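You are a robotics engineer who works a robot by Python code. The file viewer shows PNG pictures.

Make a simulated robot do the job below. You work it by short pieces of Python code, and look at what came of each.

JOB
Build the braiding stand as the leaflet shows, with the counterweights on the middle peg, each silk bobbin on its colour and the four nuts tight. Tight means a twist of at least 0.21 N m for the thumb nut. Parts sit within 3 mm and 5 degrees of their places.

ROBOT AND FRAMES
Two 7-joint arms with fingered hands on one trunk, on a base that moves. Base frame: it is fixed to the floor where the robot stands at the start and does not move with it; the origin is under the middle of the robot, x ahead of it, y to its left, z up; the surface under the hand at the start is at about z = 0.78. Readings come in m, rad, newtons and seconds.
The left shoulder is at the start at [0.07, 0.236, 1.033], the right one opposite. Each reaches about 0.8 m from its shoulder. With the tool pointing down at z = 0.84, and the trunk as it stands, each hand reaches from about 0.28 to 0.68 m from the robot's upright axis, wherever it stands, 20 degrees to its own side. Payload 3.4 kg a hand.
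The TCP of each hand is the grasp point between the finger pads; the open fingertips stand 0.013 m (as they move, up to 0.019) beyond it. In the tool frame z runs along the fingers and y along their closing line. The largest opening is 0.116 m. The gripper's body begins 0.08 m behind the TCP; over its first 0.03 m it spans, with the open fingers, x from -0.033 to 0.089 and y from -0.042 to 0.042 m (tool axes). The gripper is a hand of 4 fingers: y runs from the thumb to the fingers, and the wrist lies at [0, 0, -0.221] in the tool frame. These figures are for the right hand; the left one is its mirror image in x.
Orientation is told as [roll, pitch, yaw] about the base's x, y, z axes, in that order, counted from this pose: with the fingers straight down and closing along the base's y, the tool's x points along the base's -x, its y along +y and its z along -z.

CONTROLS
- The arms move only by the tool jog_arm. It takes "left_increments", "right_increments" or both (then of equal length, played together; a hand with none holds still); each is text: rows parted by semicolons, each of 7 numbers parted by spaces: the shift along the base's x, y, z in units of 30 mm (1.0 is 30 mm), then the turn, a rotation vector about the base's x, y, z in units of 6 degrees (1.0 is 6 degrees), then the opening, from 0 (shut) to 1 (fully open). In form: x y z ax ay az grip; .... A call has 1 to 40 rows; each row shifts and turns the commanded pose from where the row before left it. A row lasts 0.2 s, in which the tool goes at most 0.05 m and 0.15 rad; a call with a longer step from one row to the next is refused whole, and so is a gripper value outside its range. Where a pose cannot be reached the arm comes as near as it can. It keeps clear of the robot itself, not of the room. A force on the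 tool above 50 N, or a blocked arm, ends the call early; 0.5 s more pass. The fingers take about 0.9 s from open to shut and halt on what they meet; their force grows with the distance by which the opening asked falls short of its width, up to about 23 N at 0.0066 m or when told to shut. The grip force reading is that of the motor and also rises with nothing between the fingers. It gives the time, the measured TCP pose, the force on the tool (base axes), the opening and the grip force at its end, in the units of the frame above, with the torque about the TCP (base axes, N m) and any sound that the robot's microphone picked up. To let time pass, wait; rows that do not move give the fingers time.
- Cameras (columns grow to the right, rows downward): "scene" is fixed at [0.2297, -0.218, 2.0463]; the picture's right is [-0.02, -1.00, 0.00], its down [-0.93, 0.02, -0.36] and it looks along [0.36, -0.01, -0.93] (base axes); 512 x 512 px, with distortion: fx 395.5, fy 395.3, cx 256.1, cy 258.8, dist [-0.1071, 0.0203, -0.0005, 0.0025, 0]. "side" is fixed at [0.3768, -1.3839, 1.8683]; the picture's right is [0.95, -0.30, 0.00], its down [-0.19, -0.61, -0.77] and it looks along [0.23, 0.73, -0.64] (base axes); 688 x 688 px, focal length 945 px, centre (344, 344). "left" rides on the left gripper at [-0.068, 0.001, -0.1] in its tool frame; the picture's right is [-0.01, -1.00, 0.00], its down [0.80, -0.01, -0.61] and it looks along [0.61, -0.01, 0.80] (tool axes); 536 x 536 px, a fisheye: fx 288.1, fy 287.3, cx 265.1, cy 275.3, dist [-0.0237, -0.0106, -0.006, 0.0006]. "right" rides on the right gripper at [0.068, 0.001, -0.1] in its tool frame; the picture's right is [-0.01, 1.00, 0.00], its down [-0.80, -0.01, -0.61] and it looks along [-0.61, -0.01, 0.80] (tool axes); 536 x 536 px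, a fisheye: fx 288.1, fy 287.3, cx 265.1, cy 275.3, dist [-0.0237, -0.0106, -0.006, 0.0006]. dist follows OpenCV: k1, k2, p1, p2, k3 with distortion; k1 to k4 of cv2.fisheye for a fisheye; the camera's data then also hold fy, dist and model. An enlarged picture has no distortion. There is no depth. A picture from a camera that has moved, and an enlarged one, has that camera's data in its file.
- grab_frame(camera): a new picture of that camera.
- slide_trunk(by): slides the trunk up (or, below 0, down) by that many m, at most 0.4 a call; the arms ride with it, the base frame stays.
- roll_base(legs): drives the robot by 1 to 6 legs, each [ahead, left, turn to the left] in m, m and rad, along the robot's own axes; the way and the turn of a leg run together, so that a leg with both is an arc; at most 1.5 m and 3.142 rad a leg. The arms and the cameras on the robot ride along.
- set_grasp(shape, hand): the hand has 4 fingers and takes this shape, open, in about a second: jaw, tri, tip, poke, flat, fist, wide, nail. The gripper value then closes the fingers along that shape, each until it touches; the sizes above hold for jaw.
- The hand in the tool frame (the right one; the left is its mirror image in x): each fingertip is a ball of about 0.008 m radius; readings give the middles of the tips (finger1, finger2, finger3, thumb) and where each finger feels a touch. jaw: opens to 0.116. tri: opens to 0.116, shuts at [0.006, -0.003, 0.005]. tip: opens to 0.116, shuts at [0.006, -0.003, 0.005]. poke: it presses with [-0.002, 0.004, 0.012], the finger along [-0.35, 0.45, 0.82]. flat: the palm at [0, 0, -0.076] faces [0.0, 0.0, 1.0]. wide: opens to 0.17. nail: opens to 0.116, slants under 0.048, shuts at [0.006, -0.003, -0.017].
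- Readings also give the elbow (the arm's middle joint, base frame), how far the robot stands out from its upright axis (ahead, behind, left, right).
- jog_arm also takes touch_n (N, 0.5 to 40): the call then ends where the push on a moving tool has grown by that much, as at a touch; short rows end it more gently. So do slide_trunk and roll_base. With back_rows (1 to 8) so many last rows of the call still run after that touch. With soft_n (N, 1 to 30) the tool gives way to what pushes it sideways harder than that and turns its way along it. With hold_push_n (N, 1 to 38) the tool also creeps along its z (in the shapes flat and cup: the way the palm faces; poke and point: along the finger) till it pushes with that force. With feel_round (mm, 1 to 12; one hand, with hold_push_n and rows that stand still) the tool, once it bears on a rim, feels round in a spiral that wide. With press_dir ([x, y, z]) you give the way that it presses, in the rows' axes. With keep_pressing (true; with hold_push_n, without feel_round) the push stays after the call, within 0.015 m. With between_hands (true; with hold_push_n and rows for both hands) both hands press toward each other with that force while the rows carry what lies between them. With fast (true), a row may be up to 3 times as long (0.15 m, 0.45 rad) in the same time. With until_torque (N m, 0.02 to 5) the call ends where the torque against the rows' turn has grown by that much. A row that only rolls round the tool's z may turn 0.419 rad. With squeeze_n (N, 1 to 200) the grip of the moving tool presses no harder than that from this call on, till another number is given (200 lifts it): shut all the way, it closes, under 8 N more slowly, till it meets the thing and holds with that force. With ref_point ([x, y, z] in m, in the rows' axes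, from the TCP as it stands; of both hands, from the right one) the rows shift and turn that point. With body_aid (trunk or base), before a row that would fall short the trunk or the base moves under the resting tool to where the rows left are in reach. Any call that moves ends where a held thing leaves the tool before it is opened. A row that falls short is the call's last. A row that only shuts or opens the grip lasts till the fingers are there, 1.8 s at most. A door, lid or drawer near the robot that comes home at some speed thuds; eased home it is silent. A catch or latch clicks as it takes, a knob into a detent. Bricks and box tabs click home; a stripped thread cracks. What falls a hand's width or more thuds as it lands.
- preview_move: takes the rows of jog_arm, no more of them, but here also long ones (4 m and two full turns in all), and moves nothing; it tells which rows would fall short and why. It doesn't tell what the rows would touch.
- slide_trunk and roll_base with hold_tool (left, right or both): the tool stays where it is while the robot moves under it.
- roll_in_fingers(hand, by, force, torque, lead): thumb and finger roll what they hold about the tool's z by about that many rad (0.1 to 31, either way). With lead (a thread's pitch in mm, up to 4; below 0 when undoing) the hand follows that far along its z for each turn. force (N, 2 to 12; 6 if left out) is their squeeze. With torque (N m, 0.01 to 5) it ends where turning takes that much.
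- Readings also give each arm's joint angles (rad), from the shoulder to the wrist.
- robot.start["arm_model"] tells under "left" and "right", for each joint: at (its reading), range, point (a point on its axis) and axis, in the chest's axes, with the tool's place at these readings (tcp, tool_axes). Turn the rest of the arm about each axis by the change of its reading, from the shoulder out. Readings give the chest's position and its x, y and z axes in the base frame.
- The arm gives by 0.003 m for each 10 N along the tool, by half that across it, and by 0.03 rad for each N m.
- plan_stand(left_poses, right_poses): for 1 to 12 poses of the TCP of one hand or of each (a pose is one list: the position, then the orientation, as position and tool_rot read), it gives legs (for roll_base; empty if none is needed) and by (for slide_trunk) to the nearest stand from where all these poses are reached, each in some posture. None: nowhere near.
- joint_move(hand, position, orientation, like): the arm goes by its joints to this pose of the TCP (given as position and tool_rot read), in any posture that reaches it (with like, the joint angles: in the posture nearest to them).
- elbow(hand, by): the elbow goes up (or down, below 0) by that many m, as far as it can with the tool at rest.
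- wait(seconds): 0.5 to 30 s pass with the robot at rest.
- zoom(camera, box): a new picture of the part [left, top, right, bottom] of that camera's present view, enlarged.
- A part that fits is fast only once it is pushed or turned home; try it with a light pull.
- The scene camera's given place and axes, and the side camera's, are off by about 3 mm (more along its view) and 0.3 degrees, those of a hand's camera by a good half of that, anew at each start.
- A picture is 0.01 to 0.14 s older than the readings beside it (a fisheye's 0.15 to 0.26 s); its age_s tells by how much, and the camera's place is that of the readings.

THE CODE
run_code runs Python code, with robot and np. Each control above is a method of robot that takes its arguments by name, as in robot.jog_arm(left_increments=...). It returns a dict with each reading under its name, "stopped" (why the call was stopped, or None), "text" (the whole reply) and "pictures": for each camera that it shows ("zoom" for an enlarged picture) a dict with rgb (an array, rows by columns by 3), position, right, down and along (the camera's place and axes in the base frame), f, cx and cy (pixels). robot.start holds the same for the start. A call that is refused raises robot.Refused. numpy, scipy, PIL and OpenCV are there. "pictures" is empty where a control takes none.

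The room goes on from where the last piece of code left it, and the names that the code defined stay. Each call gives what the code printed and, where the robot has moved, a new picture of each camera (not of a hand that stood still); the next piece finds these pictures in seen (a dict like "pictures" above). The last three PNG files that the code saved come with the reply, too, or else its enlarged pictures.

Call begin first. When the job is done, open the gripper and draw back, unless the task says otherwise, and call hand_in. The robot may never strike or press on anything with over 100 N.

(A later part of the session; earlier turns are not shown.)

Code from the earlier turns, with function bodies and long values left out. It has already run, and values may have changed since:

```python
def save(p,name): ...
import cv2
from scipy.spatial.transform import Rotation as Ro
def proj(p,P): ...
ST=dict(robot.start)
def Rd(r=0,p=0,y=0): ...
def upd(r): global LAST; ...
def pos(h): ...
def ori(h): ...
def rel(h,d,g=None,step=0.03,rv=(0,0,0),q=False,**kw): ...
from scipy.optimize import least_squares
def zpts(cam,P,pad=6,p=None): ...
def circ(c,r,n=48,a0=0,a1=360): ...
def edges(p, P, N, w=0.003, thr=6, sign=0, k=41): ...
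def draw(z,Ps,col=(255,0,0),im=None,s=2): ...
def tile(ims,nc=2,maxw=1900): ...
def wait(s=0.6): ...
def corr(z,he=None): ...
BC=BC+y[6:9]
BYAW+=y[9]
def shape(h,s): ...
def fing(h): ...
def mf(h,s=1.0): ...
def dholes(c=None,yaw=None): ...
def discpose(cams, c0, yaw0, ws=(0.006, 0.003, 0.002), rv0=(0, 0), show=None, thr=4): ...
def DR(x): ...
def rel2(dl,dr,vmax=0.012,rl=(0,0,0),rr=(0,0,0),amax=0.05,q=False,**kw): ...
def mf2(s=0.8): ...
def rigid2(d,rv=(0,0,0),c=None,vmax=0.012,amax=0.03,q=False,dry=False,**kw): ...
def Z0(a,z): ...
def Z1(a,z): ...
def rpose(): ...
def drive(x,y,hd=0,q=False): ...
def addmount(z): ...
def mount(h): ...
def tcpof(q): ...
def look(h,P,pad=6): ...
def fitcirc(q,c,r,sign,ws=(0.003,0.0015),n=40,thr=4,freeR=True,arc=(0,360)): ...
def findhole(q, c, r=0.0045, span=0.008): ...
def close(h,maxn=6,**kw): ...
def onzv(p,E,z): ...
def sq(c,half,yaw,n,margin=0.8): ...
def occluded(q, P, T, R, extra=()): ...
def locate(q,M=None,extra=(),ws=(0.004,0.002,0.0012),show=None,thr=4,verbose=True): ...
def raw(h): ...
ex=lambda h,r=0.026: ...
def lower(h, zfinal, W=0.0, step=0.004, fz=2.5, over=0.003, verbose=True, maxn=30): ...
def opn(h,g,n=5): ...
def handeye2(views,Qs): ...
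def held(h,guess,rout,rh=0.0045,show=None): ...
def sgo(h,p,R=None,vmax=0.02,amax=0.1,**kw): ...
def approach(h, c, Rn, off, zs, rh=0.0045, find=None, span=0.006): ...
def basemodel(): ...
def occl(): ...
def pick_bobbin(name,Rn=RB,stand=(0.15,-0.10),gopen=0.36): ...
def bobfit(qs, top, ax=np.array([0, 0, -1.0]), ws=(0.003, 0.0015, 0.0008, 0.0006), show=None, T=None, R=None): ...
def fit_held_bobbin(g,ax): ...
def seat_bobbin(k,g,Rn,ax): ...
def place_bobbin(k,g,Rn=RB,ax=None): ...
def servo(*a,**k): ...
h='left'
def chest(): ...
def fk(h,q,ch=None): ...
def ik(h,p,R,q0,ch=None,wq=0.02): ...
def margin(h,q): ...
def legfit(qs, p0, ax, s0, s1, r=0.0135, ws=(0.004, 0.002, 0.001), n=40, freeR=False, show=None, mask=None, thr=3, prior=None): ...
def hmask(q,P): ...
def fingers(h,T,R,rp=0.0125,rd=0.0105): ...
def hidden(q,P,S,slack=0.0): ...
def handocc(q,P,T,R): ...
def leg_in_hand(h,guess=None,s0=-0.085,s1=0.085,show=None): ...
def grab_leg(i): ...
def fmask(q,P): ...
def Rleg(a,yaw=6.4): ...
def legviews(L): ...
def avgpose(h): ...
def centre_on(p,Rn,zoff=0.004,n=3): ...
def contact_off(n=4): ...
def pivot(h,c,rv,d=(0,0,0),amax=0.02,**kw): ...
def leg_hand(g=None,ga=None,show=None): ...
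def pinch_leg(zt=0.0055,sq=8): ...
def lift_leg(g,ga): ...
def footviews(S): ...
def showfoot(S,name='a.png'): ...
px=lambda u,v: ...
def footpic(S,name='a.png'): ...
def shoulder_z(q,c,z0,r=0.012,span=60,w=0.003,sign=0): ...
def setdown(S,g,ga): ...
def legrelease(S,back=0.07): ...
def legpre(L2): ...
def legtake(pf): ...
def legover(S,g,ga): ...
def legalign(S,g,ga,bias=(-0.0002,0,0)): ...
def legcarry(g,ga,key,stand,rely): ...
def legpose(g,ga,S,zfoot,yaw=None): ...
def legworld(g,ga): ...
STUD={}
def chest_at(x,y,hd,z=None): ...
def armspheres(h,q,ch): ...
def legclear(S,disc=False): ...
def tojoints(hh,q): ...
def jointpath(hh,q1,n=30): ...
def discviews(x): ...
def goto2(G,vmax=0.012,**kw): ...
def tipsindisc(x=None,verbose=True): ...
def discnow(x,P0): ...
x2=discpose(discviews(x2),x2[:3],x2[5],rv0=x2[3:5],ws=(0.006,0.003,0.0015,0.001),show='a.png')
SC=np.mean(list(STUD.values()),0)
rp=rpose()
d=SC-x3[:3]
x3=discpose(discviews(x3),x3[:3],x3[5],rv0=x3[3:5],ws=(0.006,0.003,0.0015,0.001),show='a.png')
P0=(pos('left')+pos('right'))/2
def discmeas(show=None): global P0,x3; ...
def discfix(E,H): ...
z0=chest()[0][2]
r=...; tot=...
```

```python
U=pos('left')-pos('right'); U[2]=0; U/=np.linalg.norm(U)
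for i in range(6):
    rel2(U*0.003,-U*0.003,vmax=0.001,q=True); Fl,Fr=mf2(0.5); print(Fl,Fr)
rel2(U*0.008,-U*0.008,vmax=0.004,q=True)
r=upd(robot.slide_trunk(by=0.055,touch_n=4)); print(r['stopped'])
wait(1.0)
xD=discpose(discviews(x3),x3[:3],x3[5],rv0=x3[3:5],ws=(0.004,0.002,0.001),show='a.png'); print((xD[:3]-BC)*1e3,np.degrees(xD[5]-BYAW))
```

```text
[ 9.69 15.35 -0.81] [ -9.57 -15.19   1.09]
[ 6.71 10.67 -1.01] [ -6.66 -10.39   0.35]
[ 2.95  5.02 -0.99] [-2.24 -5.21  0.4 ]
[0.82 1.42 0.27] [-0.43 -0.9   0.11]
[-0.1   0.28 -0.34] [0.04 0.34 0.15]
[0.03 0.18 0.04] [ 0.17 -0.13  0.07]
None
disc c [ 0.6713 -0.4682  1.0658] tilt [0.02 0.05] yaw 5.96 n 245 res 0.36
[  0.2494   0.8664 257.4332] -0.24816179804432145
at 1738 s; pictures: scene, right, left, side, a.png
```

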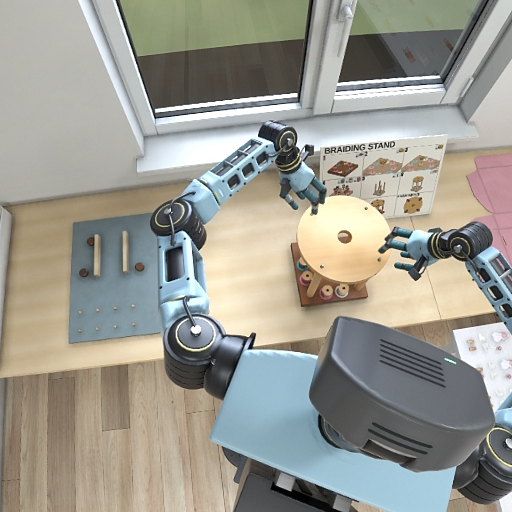

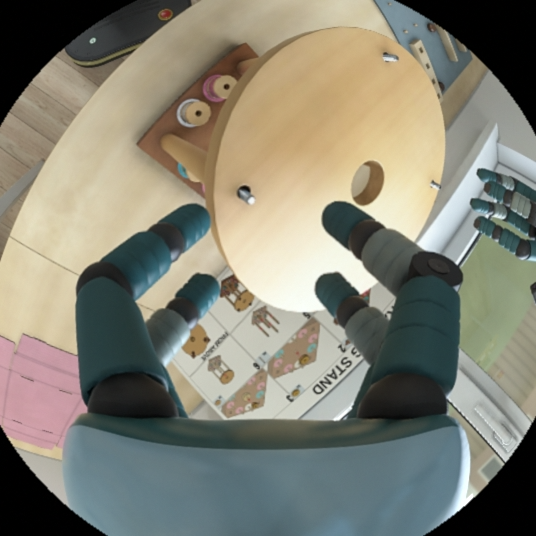

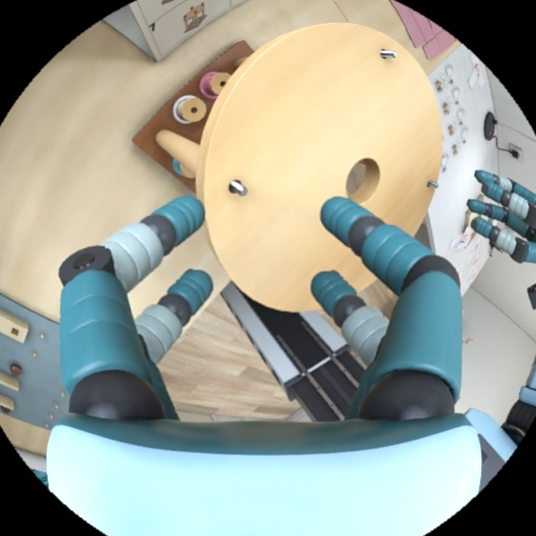

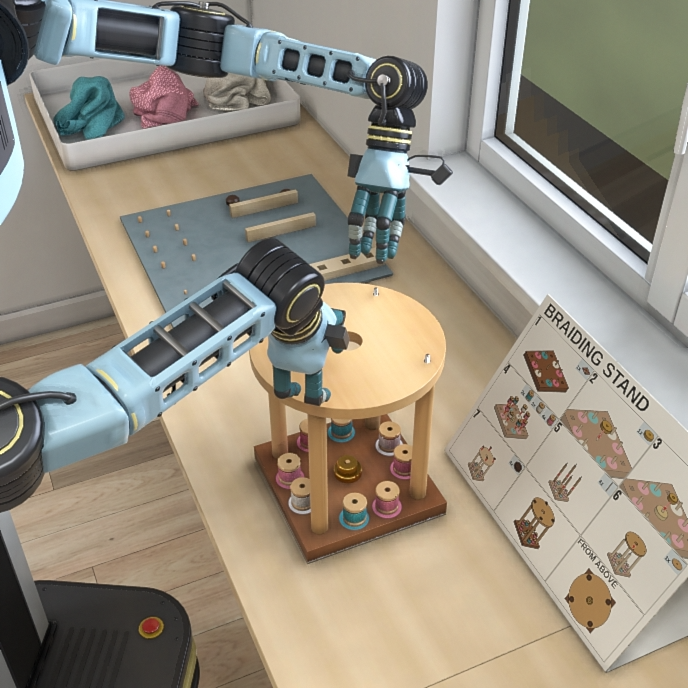

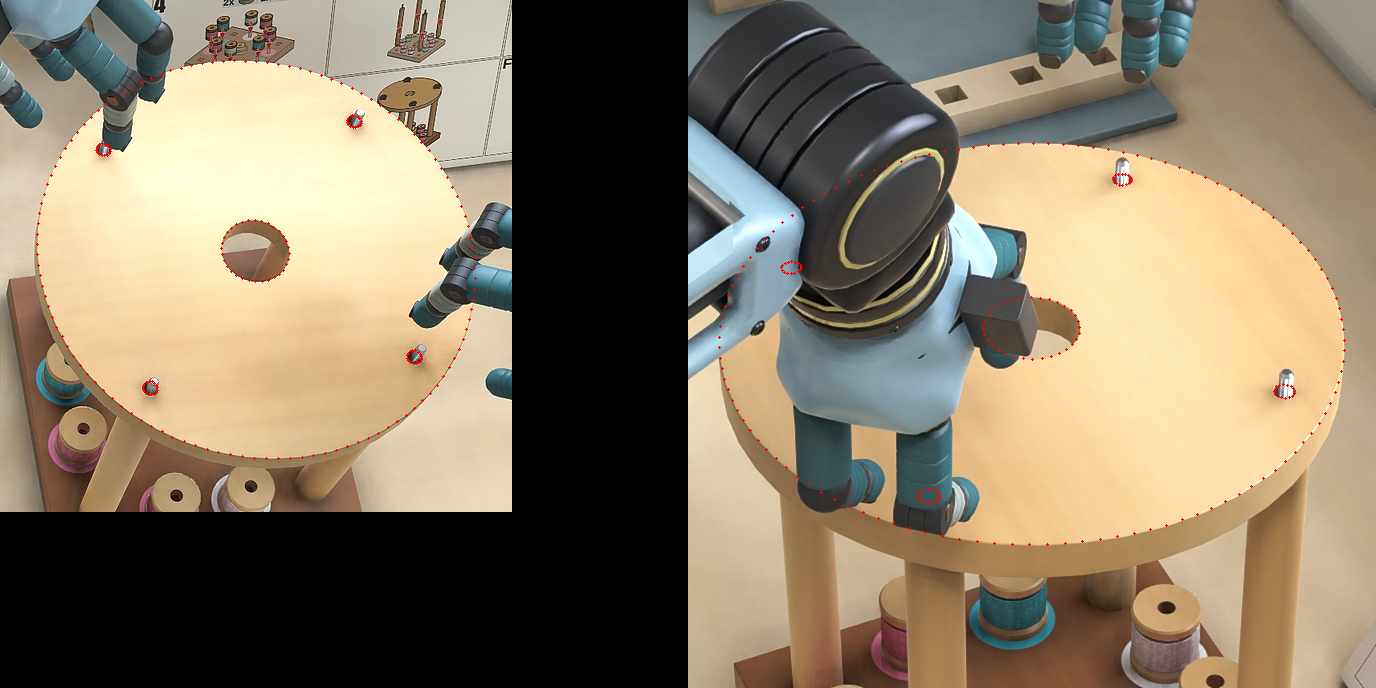

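```python
rel2([0,0,0.05],[0,0,0.05])
drive(-0.02,-0.25,-22); drive(-0.02,0.0,0)
jointpath('right',np.array([1.46,2.45,-1.0,2.26,-1.17,1.9,1.48]))
tojoints('right',np.array([1.46,2.45,-1.0,2.26,-1.17,1.9,1.48]))
shape('left','tip'); fing('left')
for g_ in(0.6,0.4,0.25,0.1,0.0):
    opn('left',g_); fing('left')
opn('left',0.45)
print(LAST['text'])
```

```text
L t 1740.2 p [ 0.7421 -0.3644  1.1807] rot [-28.2  -0.1 -34.1] F [0.0, 1.3, 0.0] M [0.0, 0.0, -0.02] gap 0.045 gf 0.2  
R t 1740.2 p [ 0.5971 -0.5726  1.1793] rot [ 28.2   0.2 -34.1] F [0.0, -0.1, 0.6] M [-0.02, 0.02, 0.01] gap 0.0455 gf 0.1  
robot [-0.0209 -0.2517 -0.388 ] 
robot [-0.0595 -0.0083 -0.007 ] 
right path min [ 0.09 -0.49  1.18] max [ 0.44 -0.08  1.34]
R t 1748.3 p [ 0.0892 -0.4896  1.3381] rot [ 0.1  0.5 -0.9] F [0.0, 1.3, -0.1] M [0.0, -0.02, 0.0] gap 0.0455 gf 0.1  
[ 1.44  2.47 -0.99  2.27 -1.16  1.89  1.48] [ 1.46  2.45 -1.    2.26 -1.17  1.9   1.48]
   tips [[-0.0189, 0.0649, 0.0052], [0.0188, 0.0654, 0.0054], [0.0187, -0.0658, 0.0044], [-0.0189, -0.0654, 0.0052]] touch None gap 0.115 gf 0.3
   tips [[-0.0197, 0.0418, 0.005], [0.0187, 0.0419, 0.0048], [0.019, -0.0424, 0.0053], [-0.0191, -0.0427, 0.0051]] touch None gap 0.0694 gf 0.1
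   tips [[-0.0188, 0.0314, 0.0049], [0.0194, 0.0311, 0.0055], [0.0184, -0.0316, 0.0052], [-0.0179, -0.0301, 0.0059]] touch None gap 0.046 gf 0.0
   tips [[-0.0191, 0.0215, 0.0047], [0.0181, 0.0217, 0.0043], [0.019, -0.0223, 0.0041], [-0.0189, -0.0228, 0.0047]] touch None gap 0.0285 gf 0.1
   tips [[-0.019, 0.0143, 0.0053], [0.0189, 0.0132, 0.0057], [0.019, -0.0136, 0.0055], [-0.0186, -0.0148, 0.0054]] touch None gap 0.0112 gf 0.1
   tips [[-0.0193, 0.0053, 0.0041], [0.0194, 0.005, 0.0046], [0.0187, -0.0049, 0.0044], [-0.0192, -0.0038, 0.005]] touch None gap 0.0 gf 22.6
time: 1764.7
left_position: [0.4921, 0.1628, 1.1808]
left_tool_rot: [-0.491, -0.002, -0.212]
left_contact_force: [0.0, -0.6, 0.0]
left_mean force: [0.07, 0.0, -0.17]
left_moment: [0.03, 0.01, 0.01]
left_finger_gap: 0.0516
left_grip_force: 0.0
left_shape: tip
left_fingertips: [[-0.0195, 0.034, 0.0055], [0.0188, 0.0342, 0.0048], [0.0194, -0.0344, 0.0053], [-0.0191, -0.0337, 0.0049]]
left_joint angles: [1.215, 0.67, -1.101, 1.215, -1.443, 1.557, -1.292]
left_elbow: [0.2293, 0.3787, 1.3459]
right_position: [0.0893, -0.4891, 1.338]
right_tool_rot: [0.001, 0.009, -0.016]
right_contact_force: [-0.6, -0.6, 0.6]
right_mean force: [-0.04, -0.05, -0.22]
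right_moment: [0.0, -0.01, 0.02]
right_finger_gap: 0.0455
right_grip_force: 0.1
right_shape: jaw
right_fingertips: [[0.0188, 0.0293, 0.0047], [-0.0188, 0.0307, 0.004], [-0.0187, -0.0317, 0.0041], [0.0185, -0.0312, 0.0045]]
right_joint angles: [1.447, 2.466, -0.99, 2.272, -1.155, 1.888, 1.482]
right_elbow: [-0.1925, -0.4315, 1.4563]
left joints allow a turn about the tool's z of: [1.571, -4.363]
trunk travel left (down, up): [-0.923, 0.017]
robot x, y, heading: [-0.0595, -0.0084, -0.007]
stands out: [0.661, 0.263, 0.458, 0.545]
chest position: [-0.0602, -0.0078, 1.4175]
chest axes: [[1.0, -0.0068, -0.0015], [0.0068, 1.0, 0.0006], [0.0015, -0.0006, 1.0]]
at 1765 s; pictures: scene, right, left, side
```

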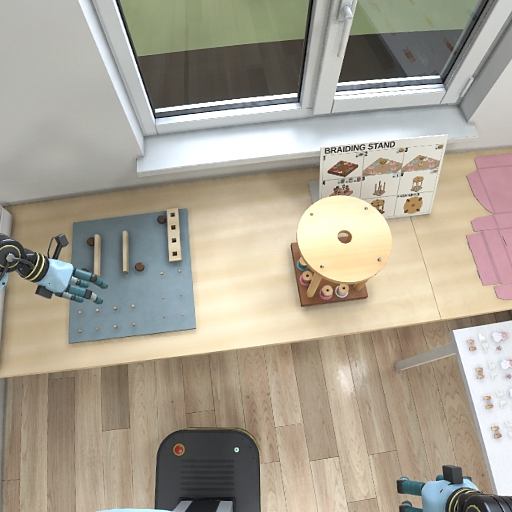

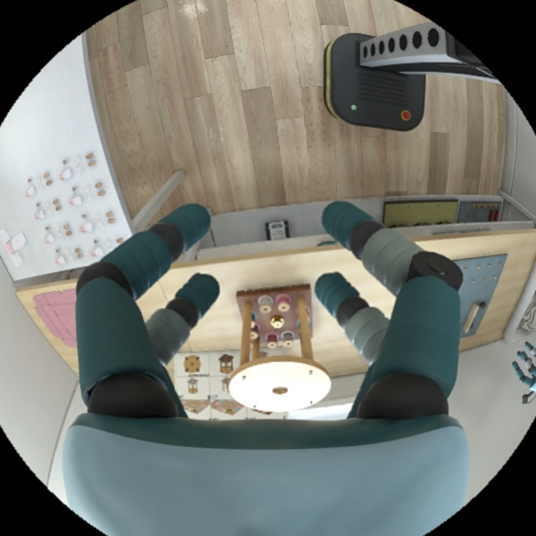

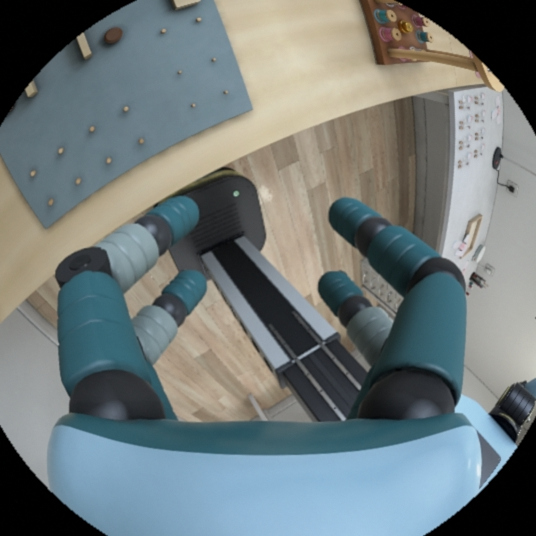

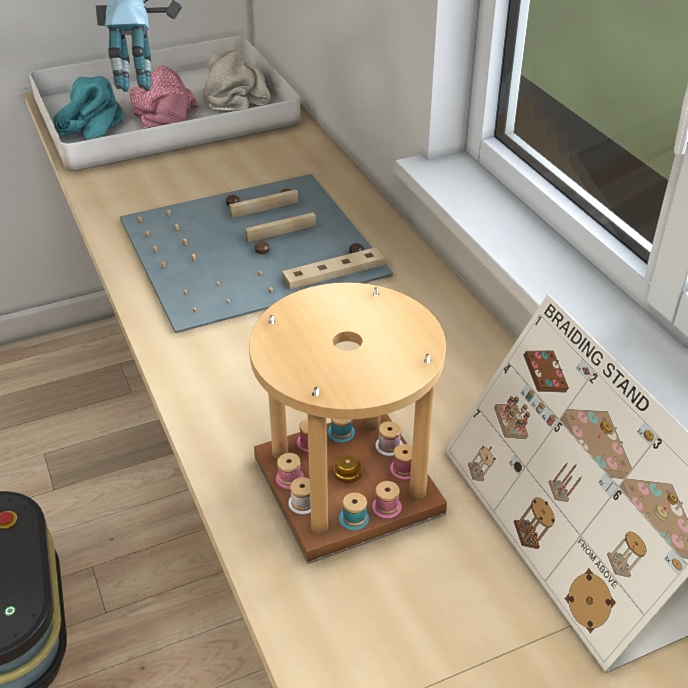

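```python
sgo(h,np.array([0.42,0.20,1.12]),Rd(0,0,6.4),vmax=0.02)
print(ST['left_joint angles'],ST["left joints allow a turn about the tool's z of"])
try:
    r=upd(robot.roll_in_fingers(hand='left',by=0.6,force=4)); print(r['text'])
except robot.Refused as e: print('refused',e)
NUT={'N1':(0.6953,0.1687),'N2':(0.6769,0.3611),'N3':(0.7926,0.3526),'N4':(0.8774,0.1088)}
VV=[]
for k,v in NUT.items():
    c=np.r_[v,0.787]; P=np.vstack([circ(c,0.02)[0],circ(c+[0,0,0.02],0.02)[0]])
    for cam in('side','scene'):
        q=corr(zpts(cam,P,pad=2)); VV.append(cv2.resize(draw(q,np.vstack([circ(c,0.016,24)[0],circ(c+[0,0,0.012],0.016,24)[0],circ(c+[0,0,0.018],0.0115,24)[0]]),(0,255,0),s=1),(470,470)))
save(tile(VV,4),'a.png')
```

```text
L t 1767.1 p [0.4208 0.2003 1.1188] rot [-0.2 -0.1  6.4] F [-0.7, -0.1, 0.1] M [0.0, -0.02, -0.01] gap 0.0517 gf 0.1  
[1.175, 0.84, -1.3, 1.731, -1.834, 1.576, -0.6] [2.443, -3.665]
time: 1771.1
left_position: [0.4206, 0.2002, 1.1189]
left_tool_rot: [-0.004, -0.002, 0.109]
left_contact_force: [-0.6, 0.4, 1.3]
left_mean force: [0.02, -0.14, -0.02]
left_moment: [-0.03, 0.0, 0.0]
left_finger_gap: 0.0
left_grip_force: 4.4
left_shape: tip
left_fingertips: [[-0.0185, 0.0084, 0.0048], [0.0184, 0.0056, 0.0044], [0.0183, -0.0058, 0.0041], [-0.0192, -0.0039, 0.0048]]
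left_joint angles: [1.175, 0.84, -1.3, 1.733, -1.833, 1.576, -0.6]
left_elbow: [0.1979, 0.4113, 1.3448]
right_position: [0.0893, -0.4891, 1.338]
right_tool_rot: [0.001, 0.009, -0.016]
right_contact_force: [0.6, 0.6, -0.8]
right_mean force: [-0.02, -0.11, -0.14]
right_moment: [-0.01, 0.01, -0.03]
right_finger_gap: 0.0455
right_grip_force: 0.1
right_shape: jaw
right_fingertips: [[0.0188, 0.0293, 0.0047], [-0.0188, 0.0307, 0.004], [-0.0187, -0.0317, 0.0041], [0.0185, -0.0312, 0.0045]]
right_joint angles: [1.445, 2.466, -0.99, 2.272, -1.155, 1.887, 1.484]
right_elbow: [-0.1901, -0.4307, 1.4553]
trunk travel left (down, up): [-0.923, 0.017]
robot x, y, heading: [-0.0595, -0.0084, -0.007]
stands out: [0.578, 0.263, 0.492, 0.545]
chest position: [-0.0606, -0.0078, 1.4175]
chest axes: [[1.0, -0.0068, -0.0012], [0.0068, 1.0, 0.0006], [0.0012, -0.0006, 1.0]]
fingers rolled: 0.0
strokes: 0
stopped: the jaws are shut, and hold nothing
at 1771 s; pictures: scene, left, side, a.png
```

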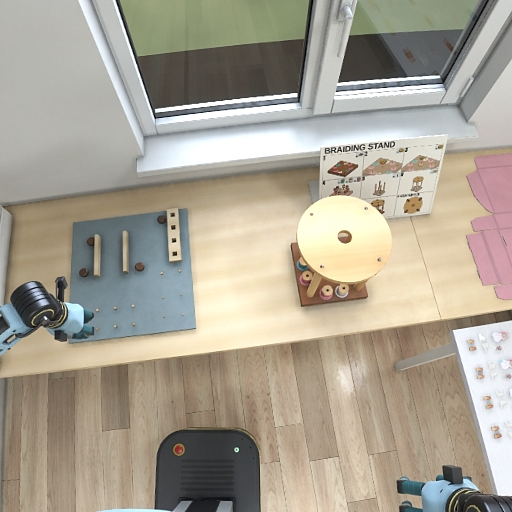

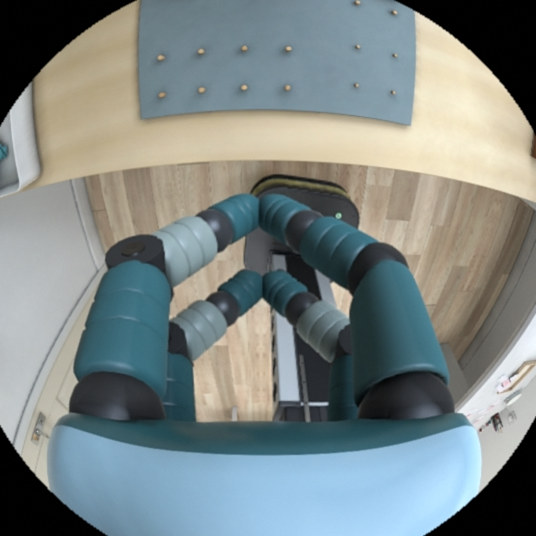

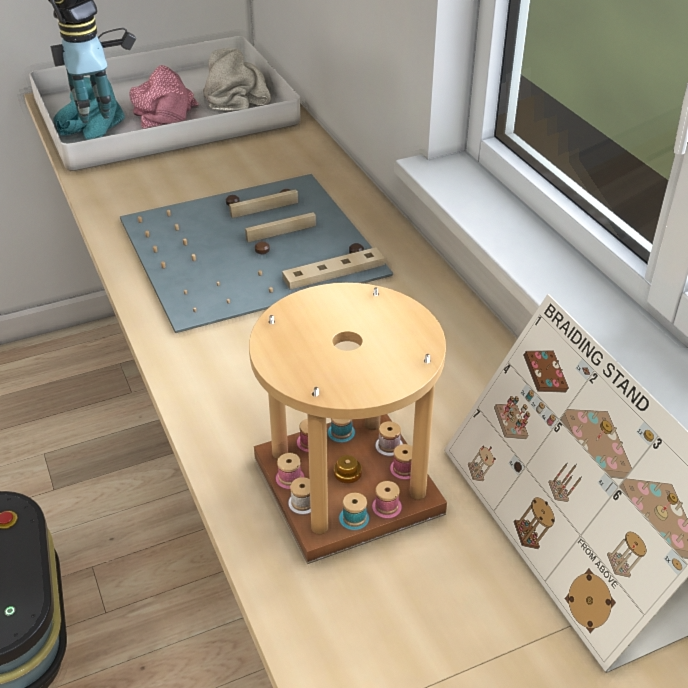

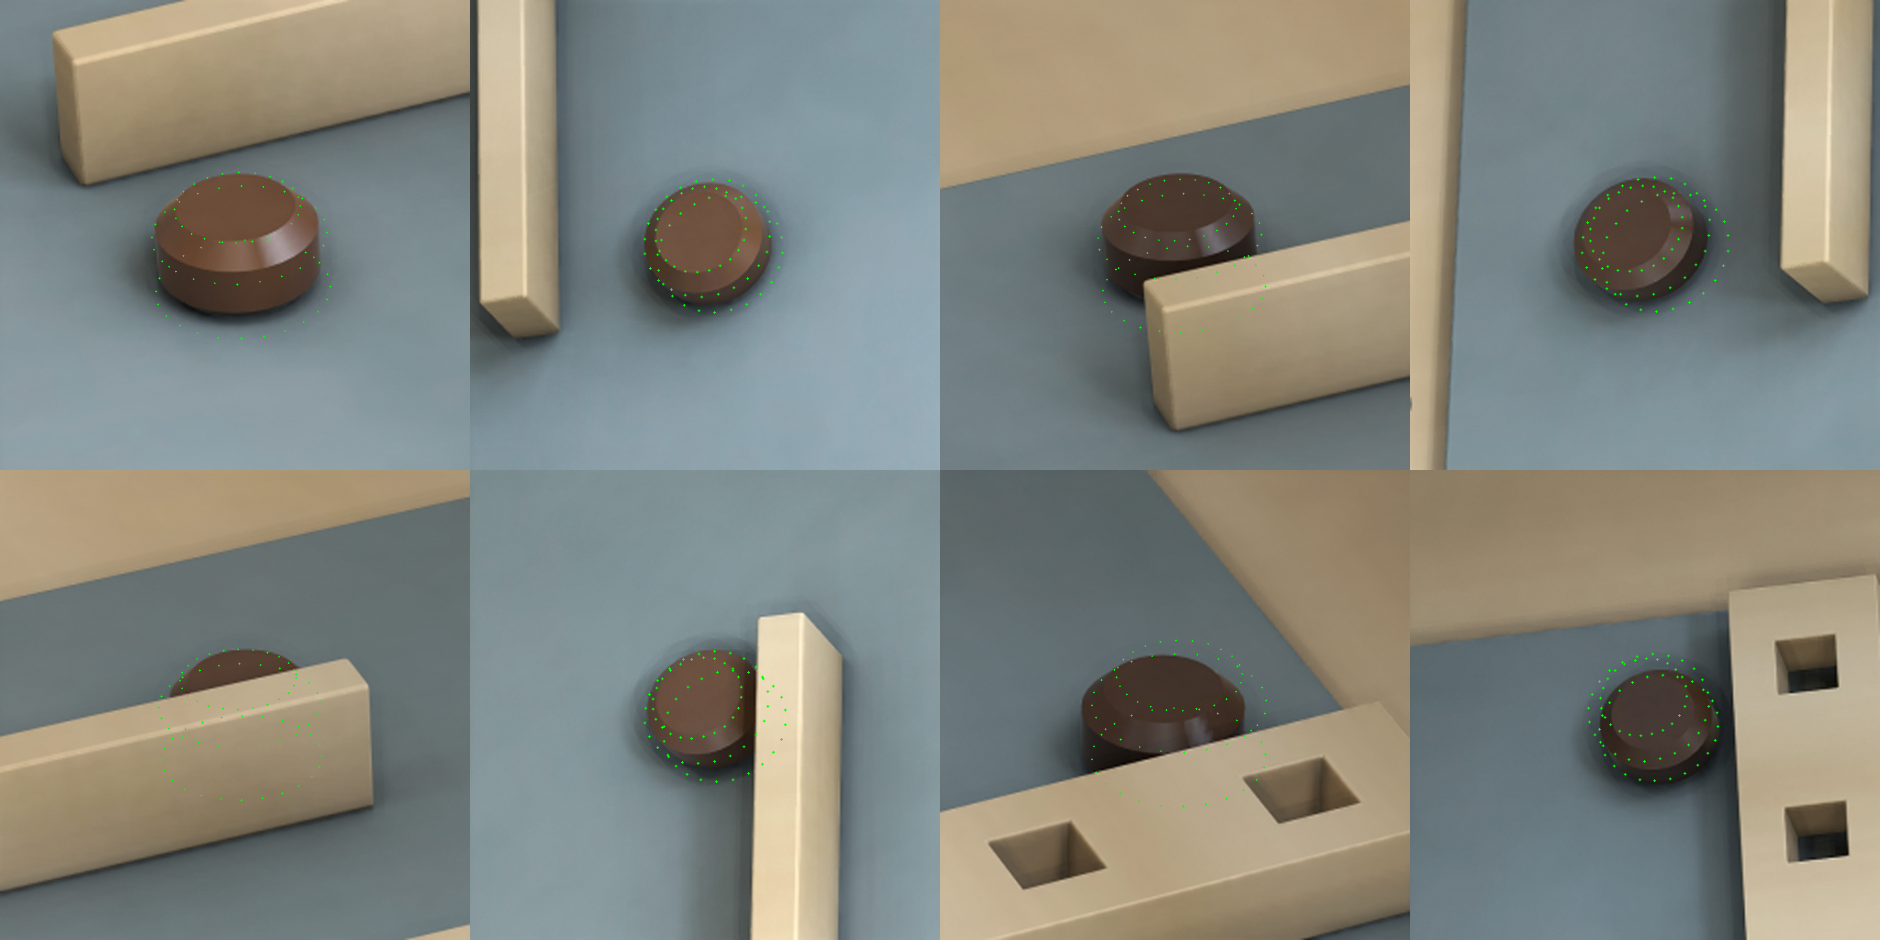

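```python
shape('left','jaw'); opn('left',0.36)
sgo(h,np.array([0.43,0.19,1.16]),Rd(0,0,96.4),vmax=0.02,amax=0.14)
drive(0.20,-0.03,0)
r=upd(robot.slide_trunk(by=-0.28)); print(pos(h),chest()[0],ST['left_joint angles'])
c=np.r_[NUT['N1'],0.8045]
sgo(h,c+[0,0,0.045],Rd(0,0,96.4))
wait()
def nutviews(c,hand=True):
    P=np.vstack([circ(c,0.019)[0],circ(c-[0,0,0.016],0.019)[0]]); return [corr(zpts(cam,P,pad=2)) for cam in('side','scene')]+([look(h,P)] if hand else [])
V=nutviews(c)
save(tile([cv2.resize(draw(q,np.vstack([circ(c-[0,0,0.0135],0.015,24)[0],circ(c-[0,0,0.004],0.015,24)[0],circ(c,0.011,24)[0]]),(0,255,0),s=1),(630,630)) for q in V],3),'a.png')
```

```text
L t 1778.8 p [0.4296 0.1899 1.161 ] rot [ 0.1  0.1 96.7] F [0.1, 0.6, 0.7] M [0.02, 0.02, -0.04] gap 0.0414 gf 0.2  
robot [ 0.1952 -0.0295  0.001 ] 
[0.6908 0.1709 0.881 ] [ 0.1989 -0.0281  1.137 ] [1.18, 0.771, -1.168, 1.7, -1.831, 1.724, 0.974]
L t 1787.0 p [0.6945 0.1721 0.8483] rot [-0.1 -0.1 96.1] F [-0.1, 0.5, 0.3] M [0.0, -0.03, -0.03] gap 0.0414 gf 0.1
at 1788 s; pictures: scene, right, left, side, a.png
```

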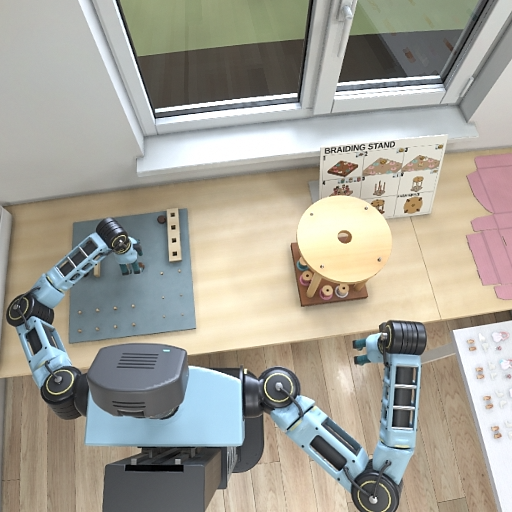

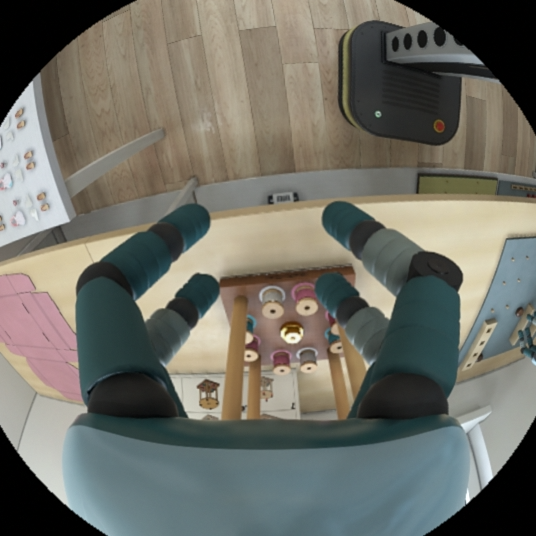

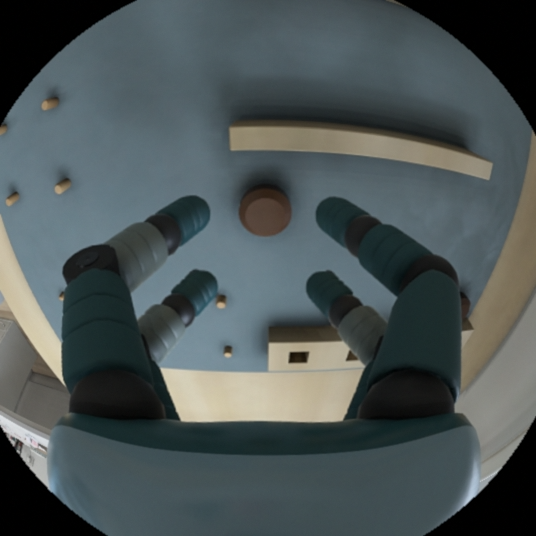

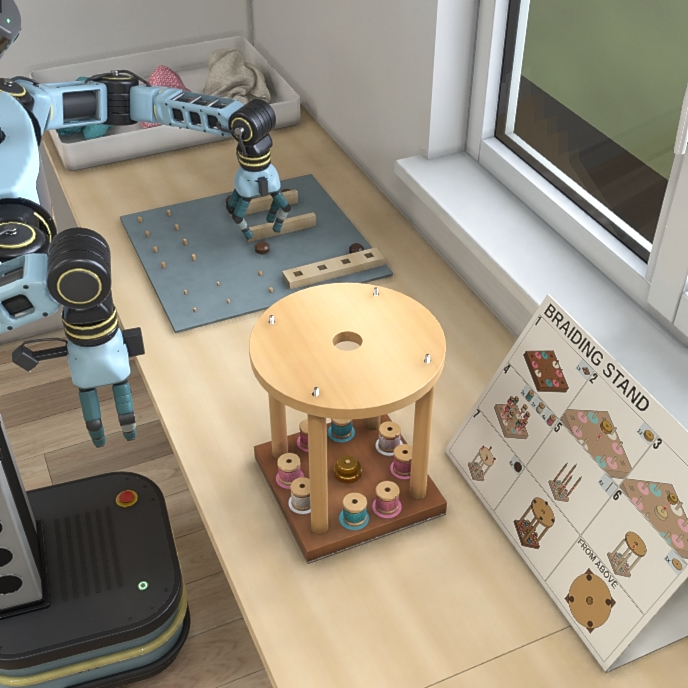

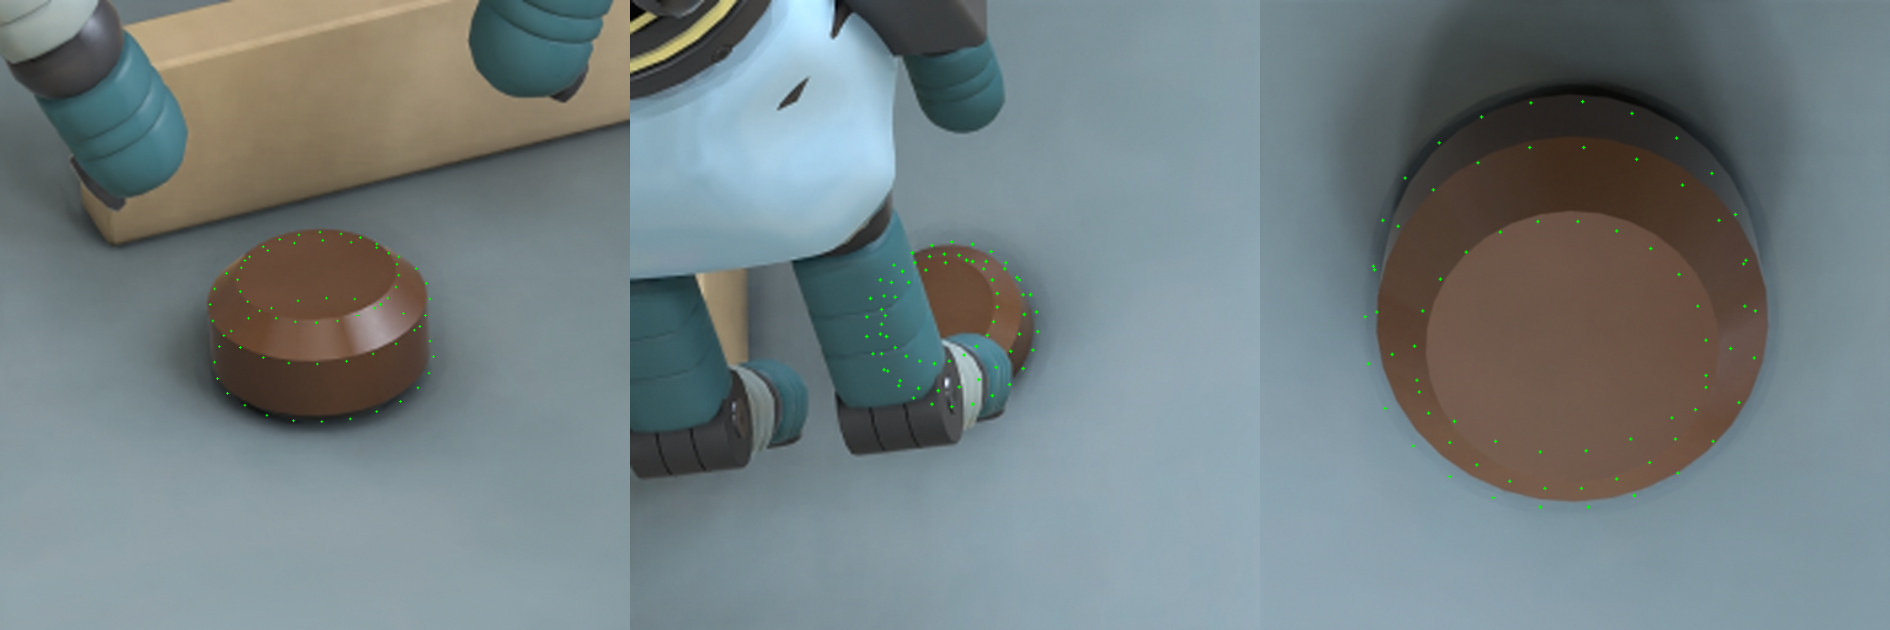

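```python
NM=[(0.0111,0.0,'t'),(0.015,-0.004,'s'),(0.015,-0.013,'b')]
def nutfit(qs,c0,rv0=(0,0),ws=(0.0018,0.0009,0.0005),tilt=0.02,mask=None,show=None,free=False,thr=1.0,verbose=True,zprior=0.01):
    x=np.r_[c0,rv0,NM[0][0],NM[1][1],NM[2][1]]; x00=x.copy()
    def geo(x,j,a):
        R=Ro.from_rotvec([x[3],x[4],0]).as_matrix(); r=(x[5],0.015,0.015)[j]; z=(0,x[6],x[7])[j]
        N=np.c_[np.cos(a),np.sin(a),0*a]; return x[:3]+(N*r+[0,0,z])@R.T,N@R.T,np.c_[-np.sin(a),np.cos(a),0*a]@R.T
    for w in ws:
        D=[]
        for q in qs:
            v=np.array(q['position'])-x[:3]; steep=v[2]>np.linalg.norm(v[:2])*1.1
            for j in range(3):
                a=np.linspace(0,2*np.pi,56,endpoint=False); P,N,T=geo(x,j,a); cs=N@v/np.linalg.norm(v[:2])
                m=np.ones(len(a),bool) if j==0 else ((cs>-0.3)|(steep&(w<0.001)) if j==1 else cs>0.5)
                if j==0 and w>0.001: m&=cs>-0.5
                if mask is not None: m&=~mask(q,P)
                if m.sum()<2: continue
                ww=w if not(j>0 or steep) else min(w,0.0015)
                E,ok,b=edges(q,P[m],N[m],w=ww,thr=thr)
                if ok.sum(): D.append((q,j,a[m][ok],E[ok]))
        def f(x):
            out=[]
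            for q,j,a,E in D:
                P,N,T=geo(x,j,a); A=np.atleast_2d(proj(q,P)); B=np.atleast_2d(proj(q,P+T*0.0005)); t=B-A; t/=np.linalg.norm(t,axis=1)[:,None]
                sc=np.linalg.norm(P.mean(0)-q['position'])/q['f']/0.00008
                out.append((t[:,0]*(E-A)[:,1]-t[:,1]*(E-A)[:,0])*sc*(0.5 if j==2 else 1))
            return np.concatenate(out+[(x[:3]-x00[:3])/[0.01,0.01,zprior],(x[3:5]-x00[3:5])/tilt*2,(x[5:]-x00[5:])/(0.002 if free else 1e-6)])
        so=least_squares(f,x,loss='cauchy',f_scale=1.0,x_scale=[0.001]*3+[0.03]*2+[0.001]*3); x=so.x
    if verbose: print('   nut',x[:3],'tilt',np.degrees(x[3:5]).round(1),(x[5:]*1e3).round(2) if free else '','n',len(so.fun),'in',int((abs(so.fun)<1.5).sum()),'mad %.2f'%np.median(abs(so.fun)))
    if show:
        a=np.linspace(0,2*np.pi,28,endpoint=False); P=np.vstack([geo(x,j,a)[0] for j in range(3)]); save(tile([cv2.resize(draw(q,P,(0,255,0),s=1),(600,600)) for q in qs],len(qs)),show)
    return x
x=nutfit([V[2]],c,free=True,tilt=0.002); x=nutfit([V[2]],x[:3],free=True,tilt=0.002)
x2_=nutfit([V[0],V[2]],x[:3],free=True,tilt=0.002,show='a.png')
x2_=nutfit([V[0]],x[:3],free=True,tilt=0.002,zprior=0.0002)
```

```text
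nut [0.6961 0.1692 0.804 ] tilt [-0. -0.] [ 11.01  -3.98 -12.9 ] n 138 in 137 mad 0.22
   nut [0.6961 0.1692 0.804 ] tilt [-0. -0.] [ 11.01  -3.98 -12.9 ] n 138 in 137 mad 0.22
   nut [0.6961 0.1694 0.8043] tilt [-0. -0.] [ 10.98  -3.99 -12.79] n 185 in 156 mad 0.37
   nut [0.6952 0.1704 0.804 ] tilt [-0.  0.] [ 11.    -4.01 -13.04] n 116 in 113 mad 0.28
at 1788 s; pictures: a.png
```

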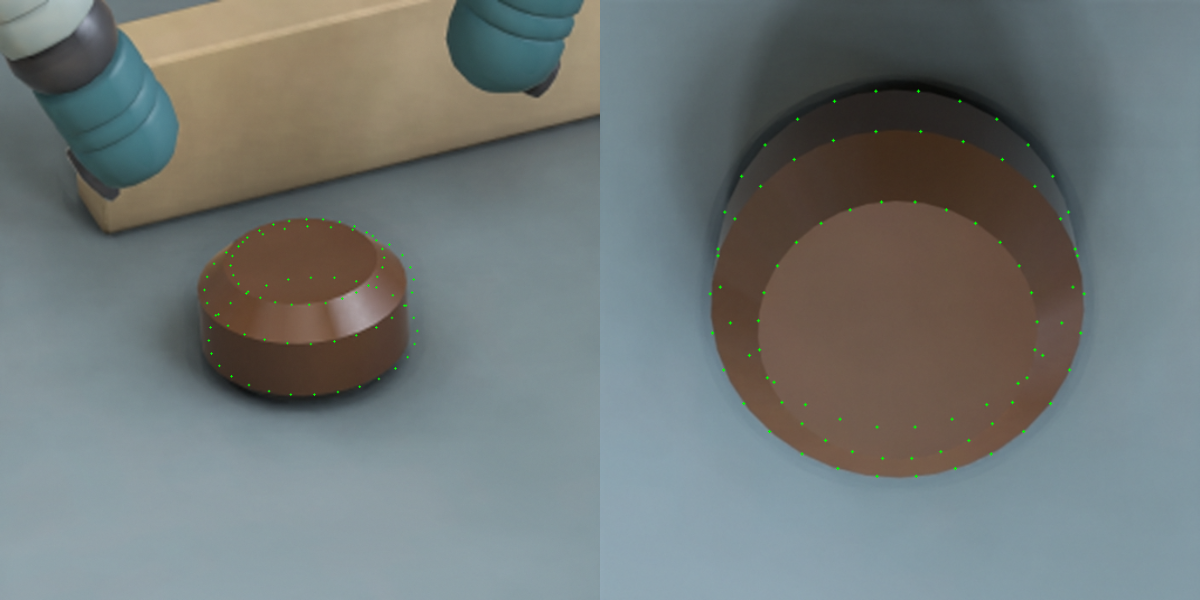

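```python
NM=[(0.011,0.0,'t'),(0.015,-0.004,'s'),(0.015,-0.013,'b')]
def nmask(q,P):
    if q['cam']==h: T,R=tcpof(q); return hidden(q,P,fingers(h,T,R,rp=0.0115,rd=0.0088),-0.001)
    return hidden(q,P,fingers(h,pos(h),ori(h),rd=0.010)+[(pos(h)+ori(h)@[0,0,z_],0.048) for z_ in(-0.11,-0.15,-0.2)],0.0)
def nut_hand(nt,tilt=0.002,show=None,ws=(0.0025,0.0012,0.0006),verbose=False,rv0=(0,0)):
    # the nut's top centre and its axis in the tool frame
    c=pos(h)+ori(h)@nt; P=np.vstack([circ(c,0.019)[0],circ(c-[0,0,0.015],0.019)[0]]); q=look(h,P); T,R=tcpof(q)
    x=nutfit([q],T+R@nt,rv0=rv0,ws=ws,tilt=tilt,mask=nmask,verbose=False); x=nutfit([q],x[:3],rv0=rv0,ws=ws[1:],tilt=tilt,mask=nmask,show=show,verbose=verbose)
    a=Ro.from_rotvec([x[3],x[4],0]).apply([0,0,-1.]); nt=R.T@(x[:3]-T); ax=R.T@a
    print('   nut in hand',(nt*1e3).round(2),'axis lean',np.degrees(ax[:2]).round(1)); return nt,ax
def nutcentre(nt,target,Rn=None,tol=0.0006,n=6,ztol=0.0007):
    for k in range(n):
        wait(); nt,ax=nut_hand(nt); e=nt-target
        if np.linalg.norm(e[:2])<tol and abs(e[2])<ztol: break
        if k==n-1: break
        rv=np.zeros(3) if Rn is None else np.degrees(Ro.from_matrix(Rn@ori(h).T).as_rotvec()); rv*=np.linalg.norm(rv)>0.5
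        e=e*(0.7 if np.linalg.norm(e)<0.002 else 1)
        r=rel(h,ori(h)@e,step=0.005,rv=rv,q=True,touch_n=3); nt=nt-e
        if r['stopped']: break
    return nt
R96=Rd(0,0,96.4)
nt=ori(h).T@(x[:3]-pos(h))
nt=nutcentre(nt,np.array([0,0,0.012]),R96,ztol=0.002)
nt=nutcentre(nt,np.array([0,0,-0.0012]),R96); print(pos(h),mf(h))
close(h,squeeze_n=12); print(mf(h)); nt,ax=nut_hand(nt,tilt=0.05,show='a.png',verbose=True)
```

```text
nut in hand [ 2.68 -1.35 45.  ] axis lean [0.1 0.2]
   nut in hand [-1.88 -1.67 13.  ] axis lean [0.2 0.1]
   nut in hand [-0.25  1.54 10.79] axis lean [0.2 0.2]
   nut in hand [ 0.43  0.46 11.53] axis lean [0.1 0.1]
   nut in hand [ 0.44  0.49 11.57] axis lean [0.1 0.1]
   nut in hand [-0.17  0.25 12.  ] axis lean [0.1 0.2]
   nut in hand [-0.11  0.26 12.07] axis lean [0.1 0.2]
   nut in hand [-1.14 -0.06 -0.72] axis lean [0.2 0.3]
   nut in hand [-0.52 -0.13 -0.99] axis lean [0.2 0.3]
[0.6956 0.1686 0.8035] [ 0.25 -0.21 -0.05]
   tips [[-0.0192, 0.005, 0.0042], [0.0184, 0.0039, 0.0018], [0.0195, -0.0067, 0.0017], [-0.0188, -0.006, 0.0039]] touch None gap 0.0012 gf 12.1
[-0.08  0.19  0.19]
   nut [0.6942 0.1715 0.8083] tilt [-0.6  1.3]  n 51 in 28 mad 1.16
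   nut in hand [-3.39  0.68 -4.37] axis lean [0.6 1.6]
at 1805 s; pictures: scene, left, side, a.png
```

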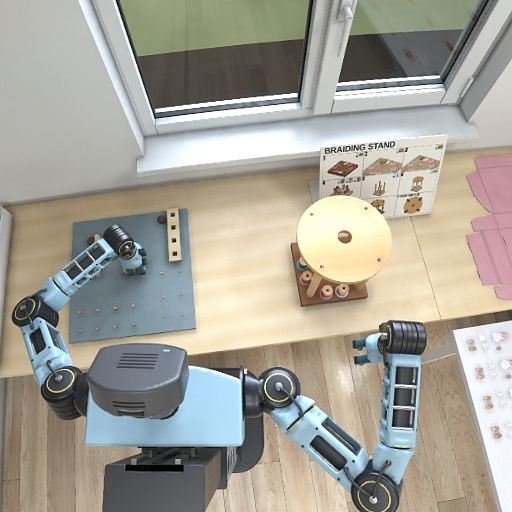

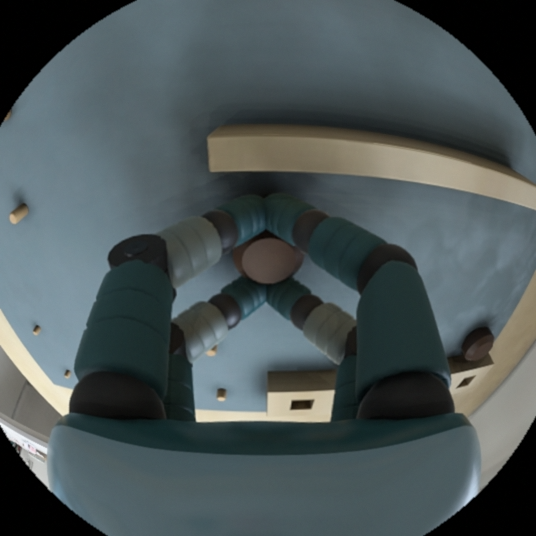

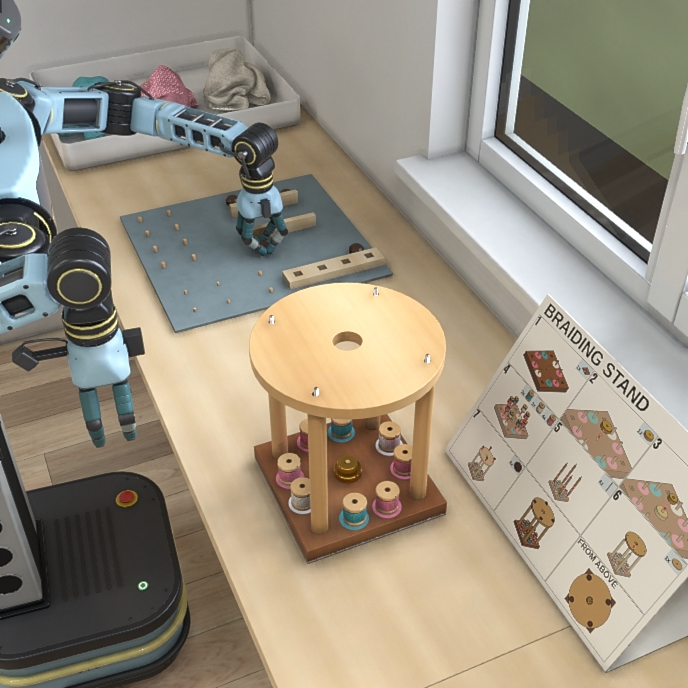

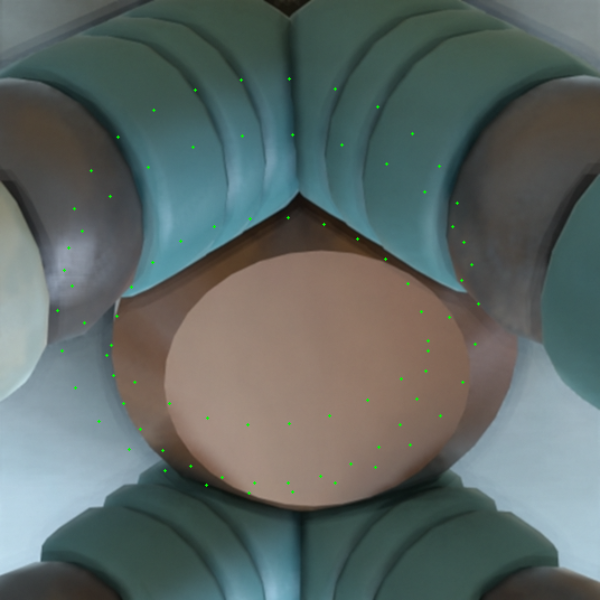

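```python
c=pos(h)+ori(h)@[0,0,-0.001]; P=np.vstack([circ(c,0.025)[0],circ(c-[0,0,0.015],0.025)[0]])
wait(); fing(h)
q=look(h,P); T,R=tcpof(q); qs_=corr(zpts('side',P,pad=2))
best=[]
for dx in(-0.001,0.001,0.003):
  for dy in(-0.0015,0,0.0015):
    x=nutfit([q],T+R@[dx,dy,-0.002],ws=(0.002,0.001,0.0006),tilt=0.05,mask=nmask); print((R.T@(x[:3]-T)*1e3).round(1))
save(tile([q['rgb'],qs_['rgb']]),'a.png')
```

```text
tips [[-0.0192, 0.005, 0.0042], [0.0184, 0.0039, 0.0018], [0.0195, -0.0067, 0.0017], [-0.0188, -0.006, 0.0039]] touch None gap 0.0012 gf 12.0
   nut [0.697  0.1721 0.8098] tilt [-1.2 -3.1]  n 54 in 24 mad 1.95
[-3.6 -2.2 -5.9]
   nut [0.6942 0.1702 0.8075] tilt [-0.9 -3.2]  n 55 in 26 mad 1.61
[-2.   0.8 -3.6]
   nut [0.6943 0.171  0.8082] tilt [0.5 2.6]  n 60 in 32 mad 1.29
[-2.9  0.7 -4.2]
   nut [0.698 0.168 0.806] tilt [-1.   1.1]  n 79 in 72 mad 0.27
[ 0.5 -2.7 -2.1]
   nut [0.6944 0.171  0.8092] tilt [ 3.7 -1.4]  n 64 in 32 mad 1.47
[-2.9  0.6 -5.2]
   nut [0.6942 0.1651 0.8006] tilt [-4.3  0.1]  n 48 in 21 mad 1.77
[3.  1.5 3.3]
   nut [0.6977 0.1657 0.807 ] tilt [-2.3 -0.2]  n 59 in 26 mad 1.71
[ 2.8 -2.1 -3.1]
   nut [0.6956 0.1696 0.8114] tilt [3.3 0.2]  n 65 in 33 mad 1.35
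[-1.4 -0.5 -7.5]
   nut [0.6947 0.1657 0.8068] tilt [4.3 0.3]  n 61 in 29 mad 1.75
[ 2.5  0.9 -2.9]
at 1806 s; pictures: scene, side, a.png
```

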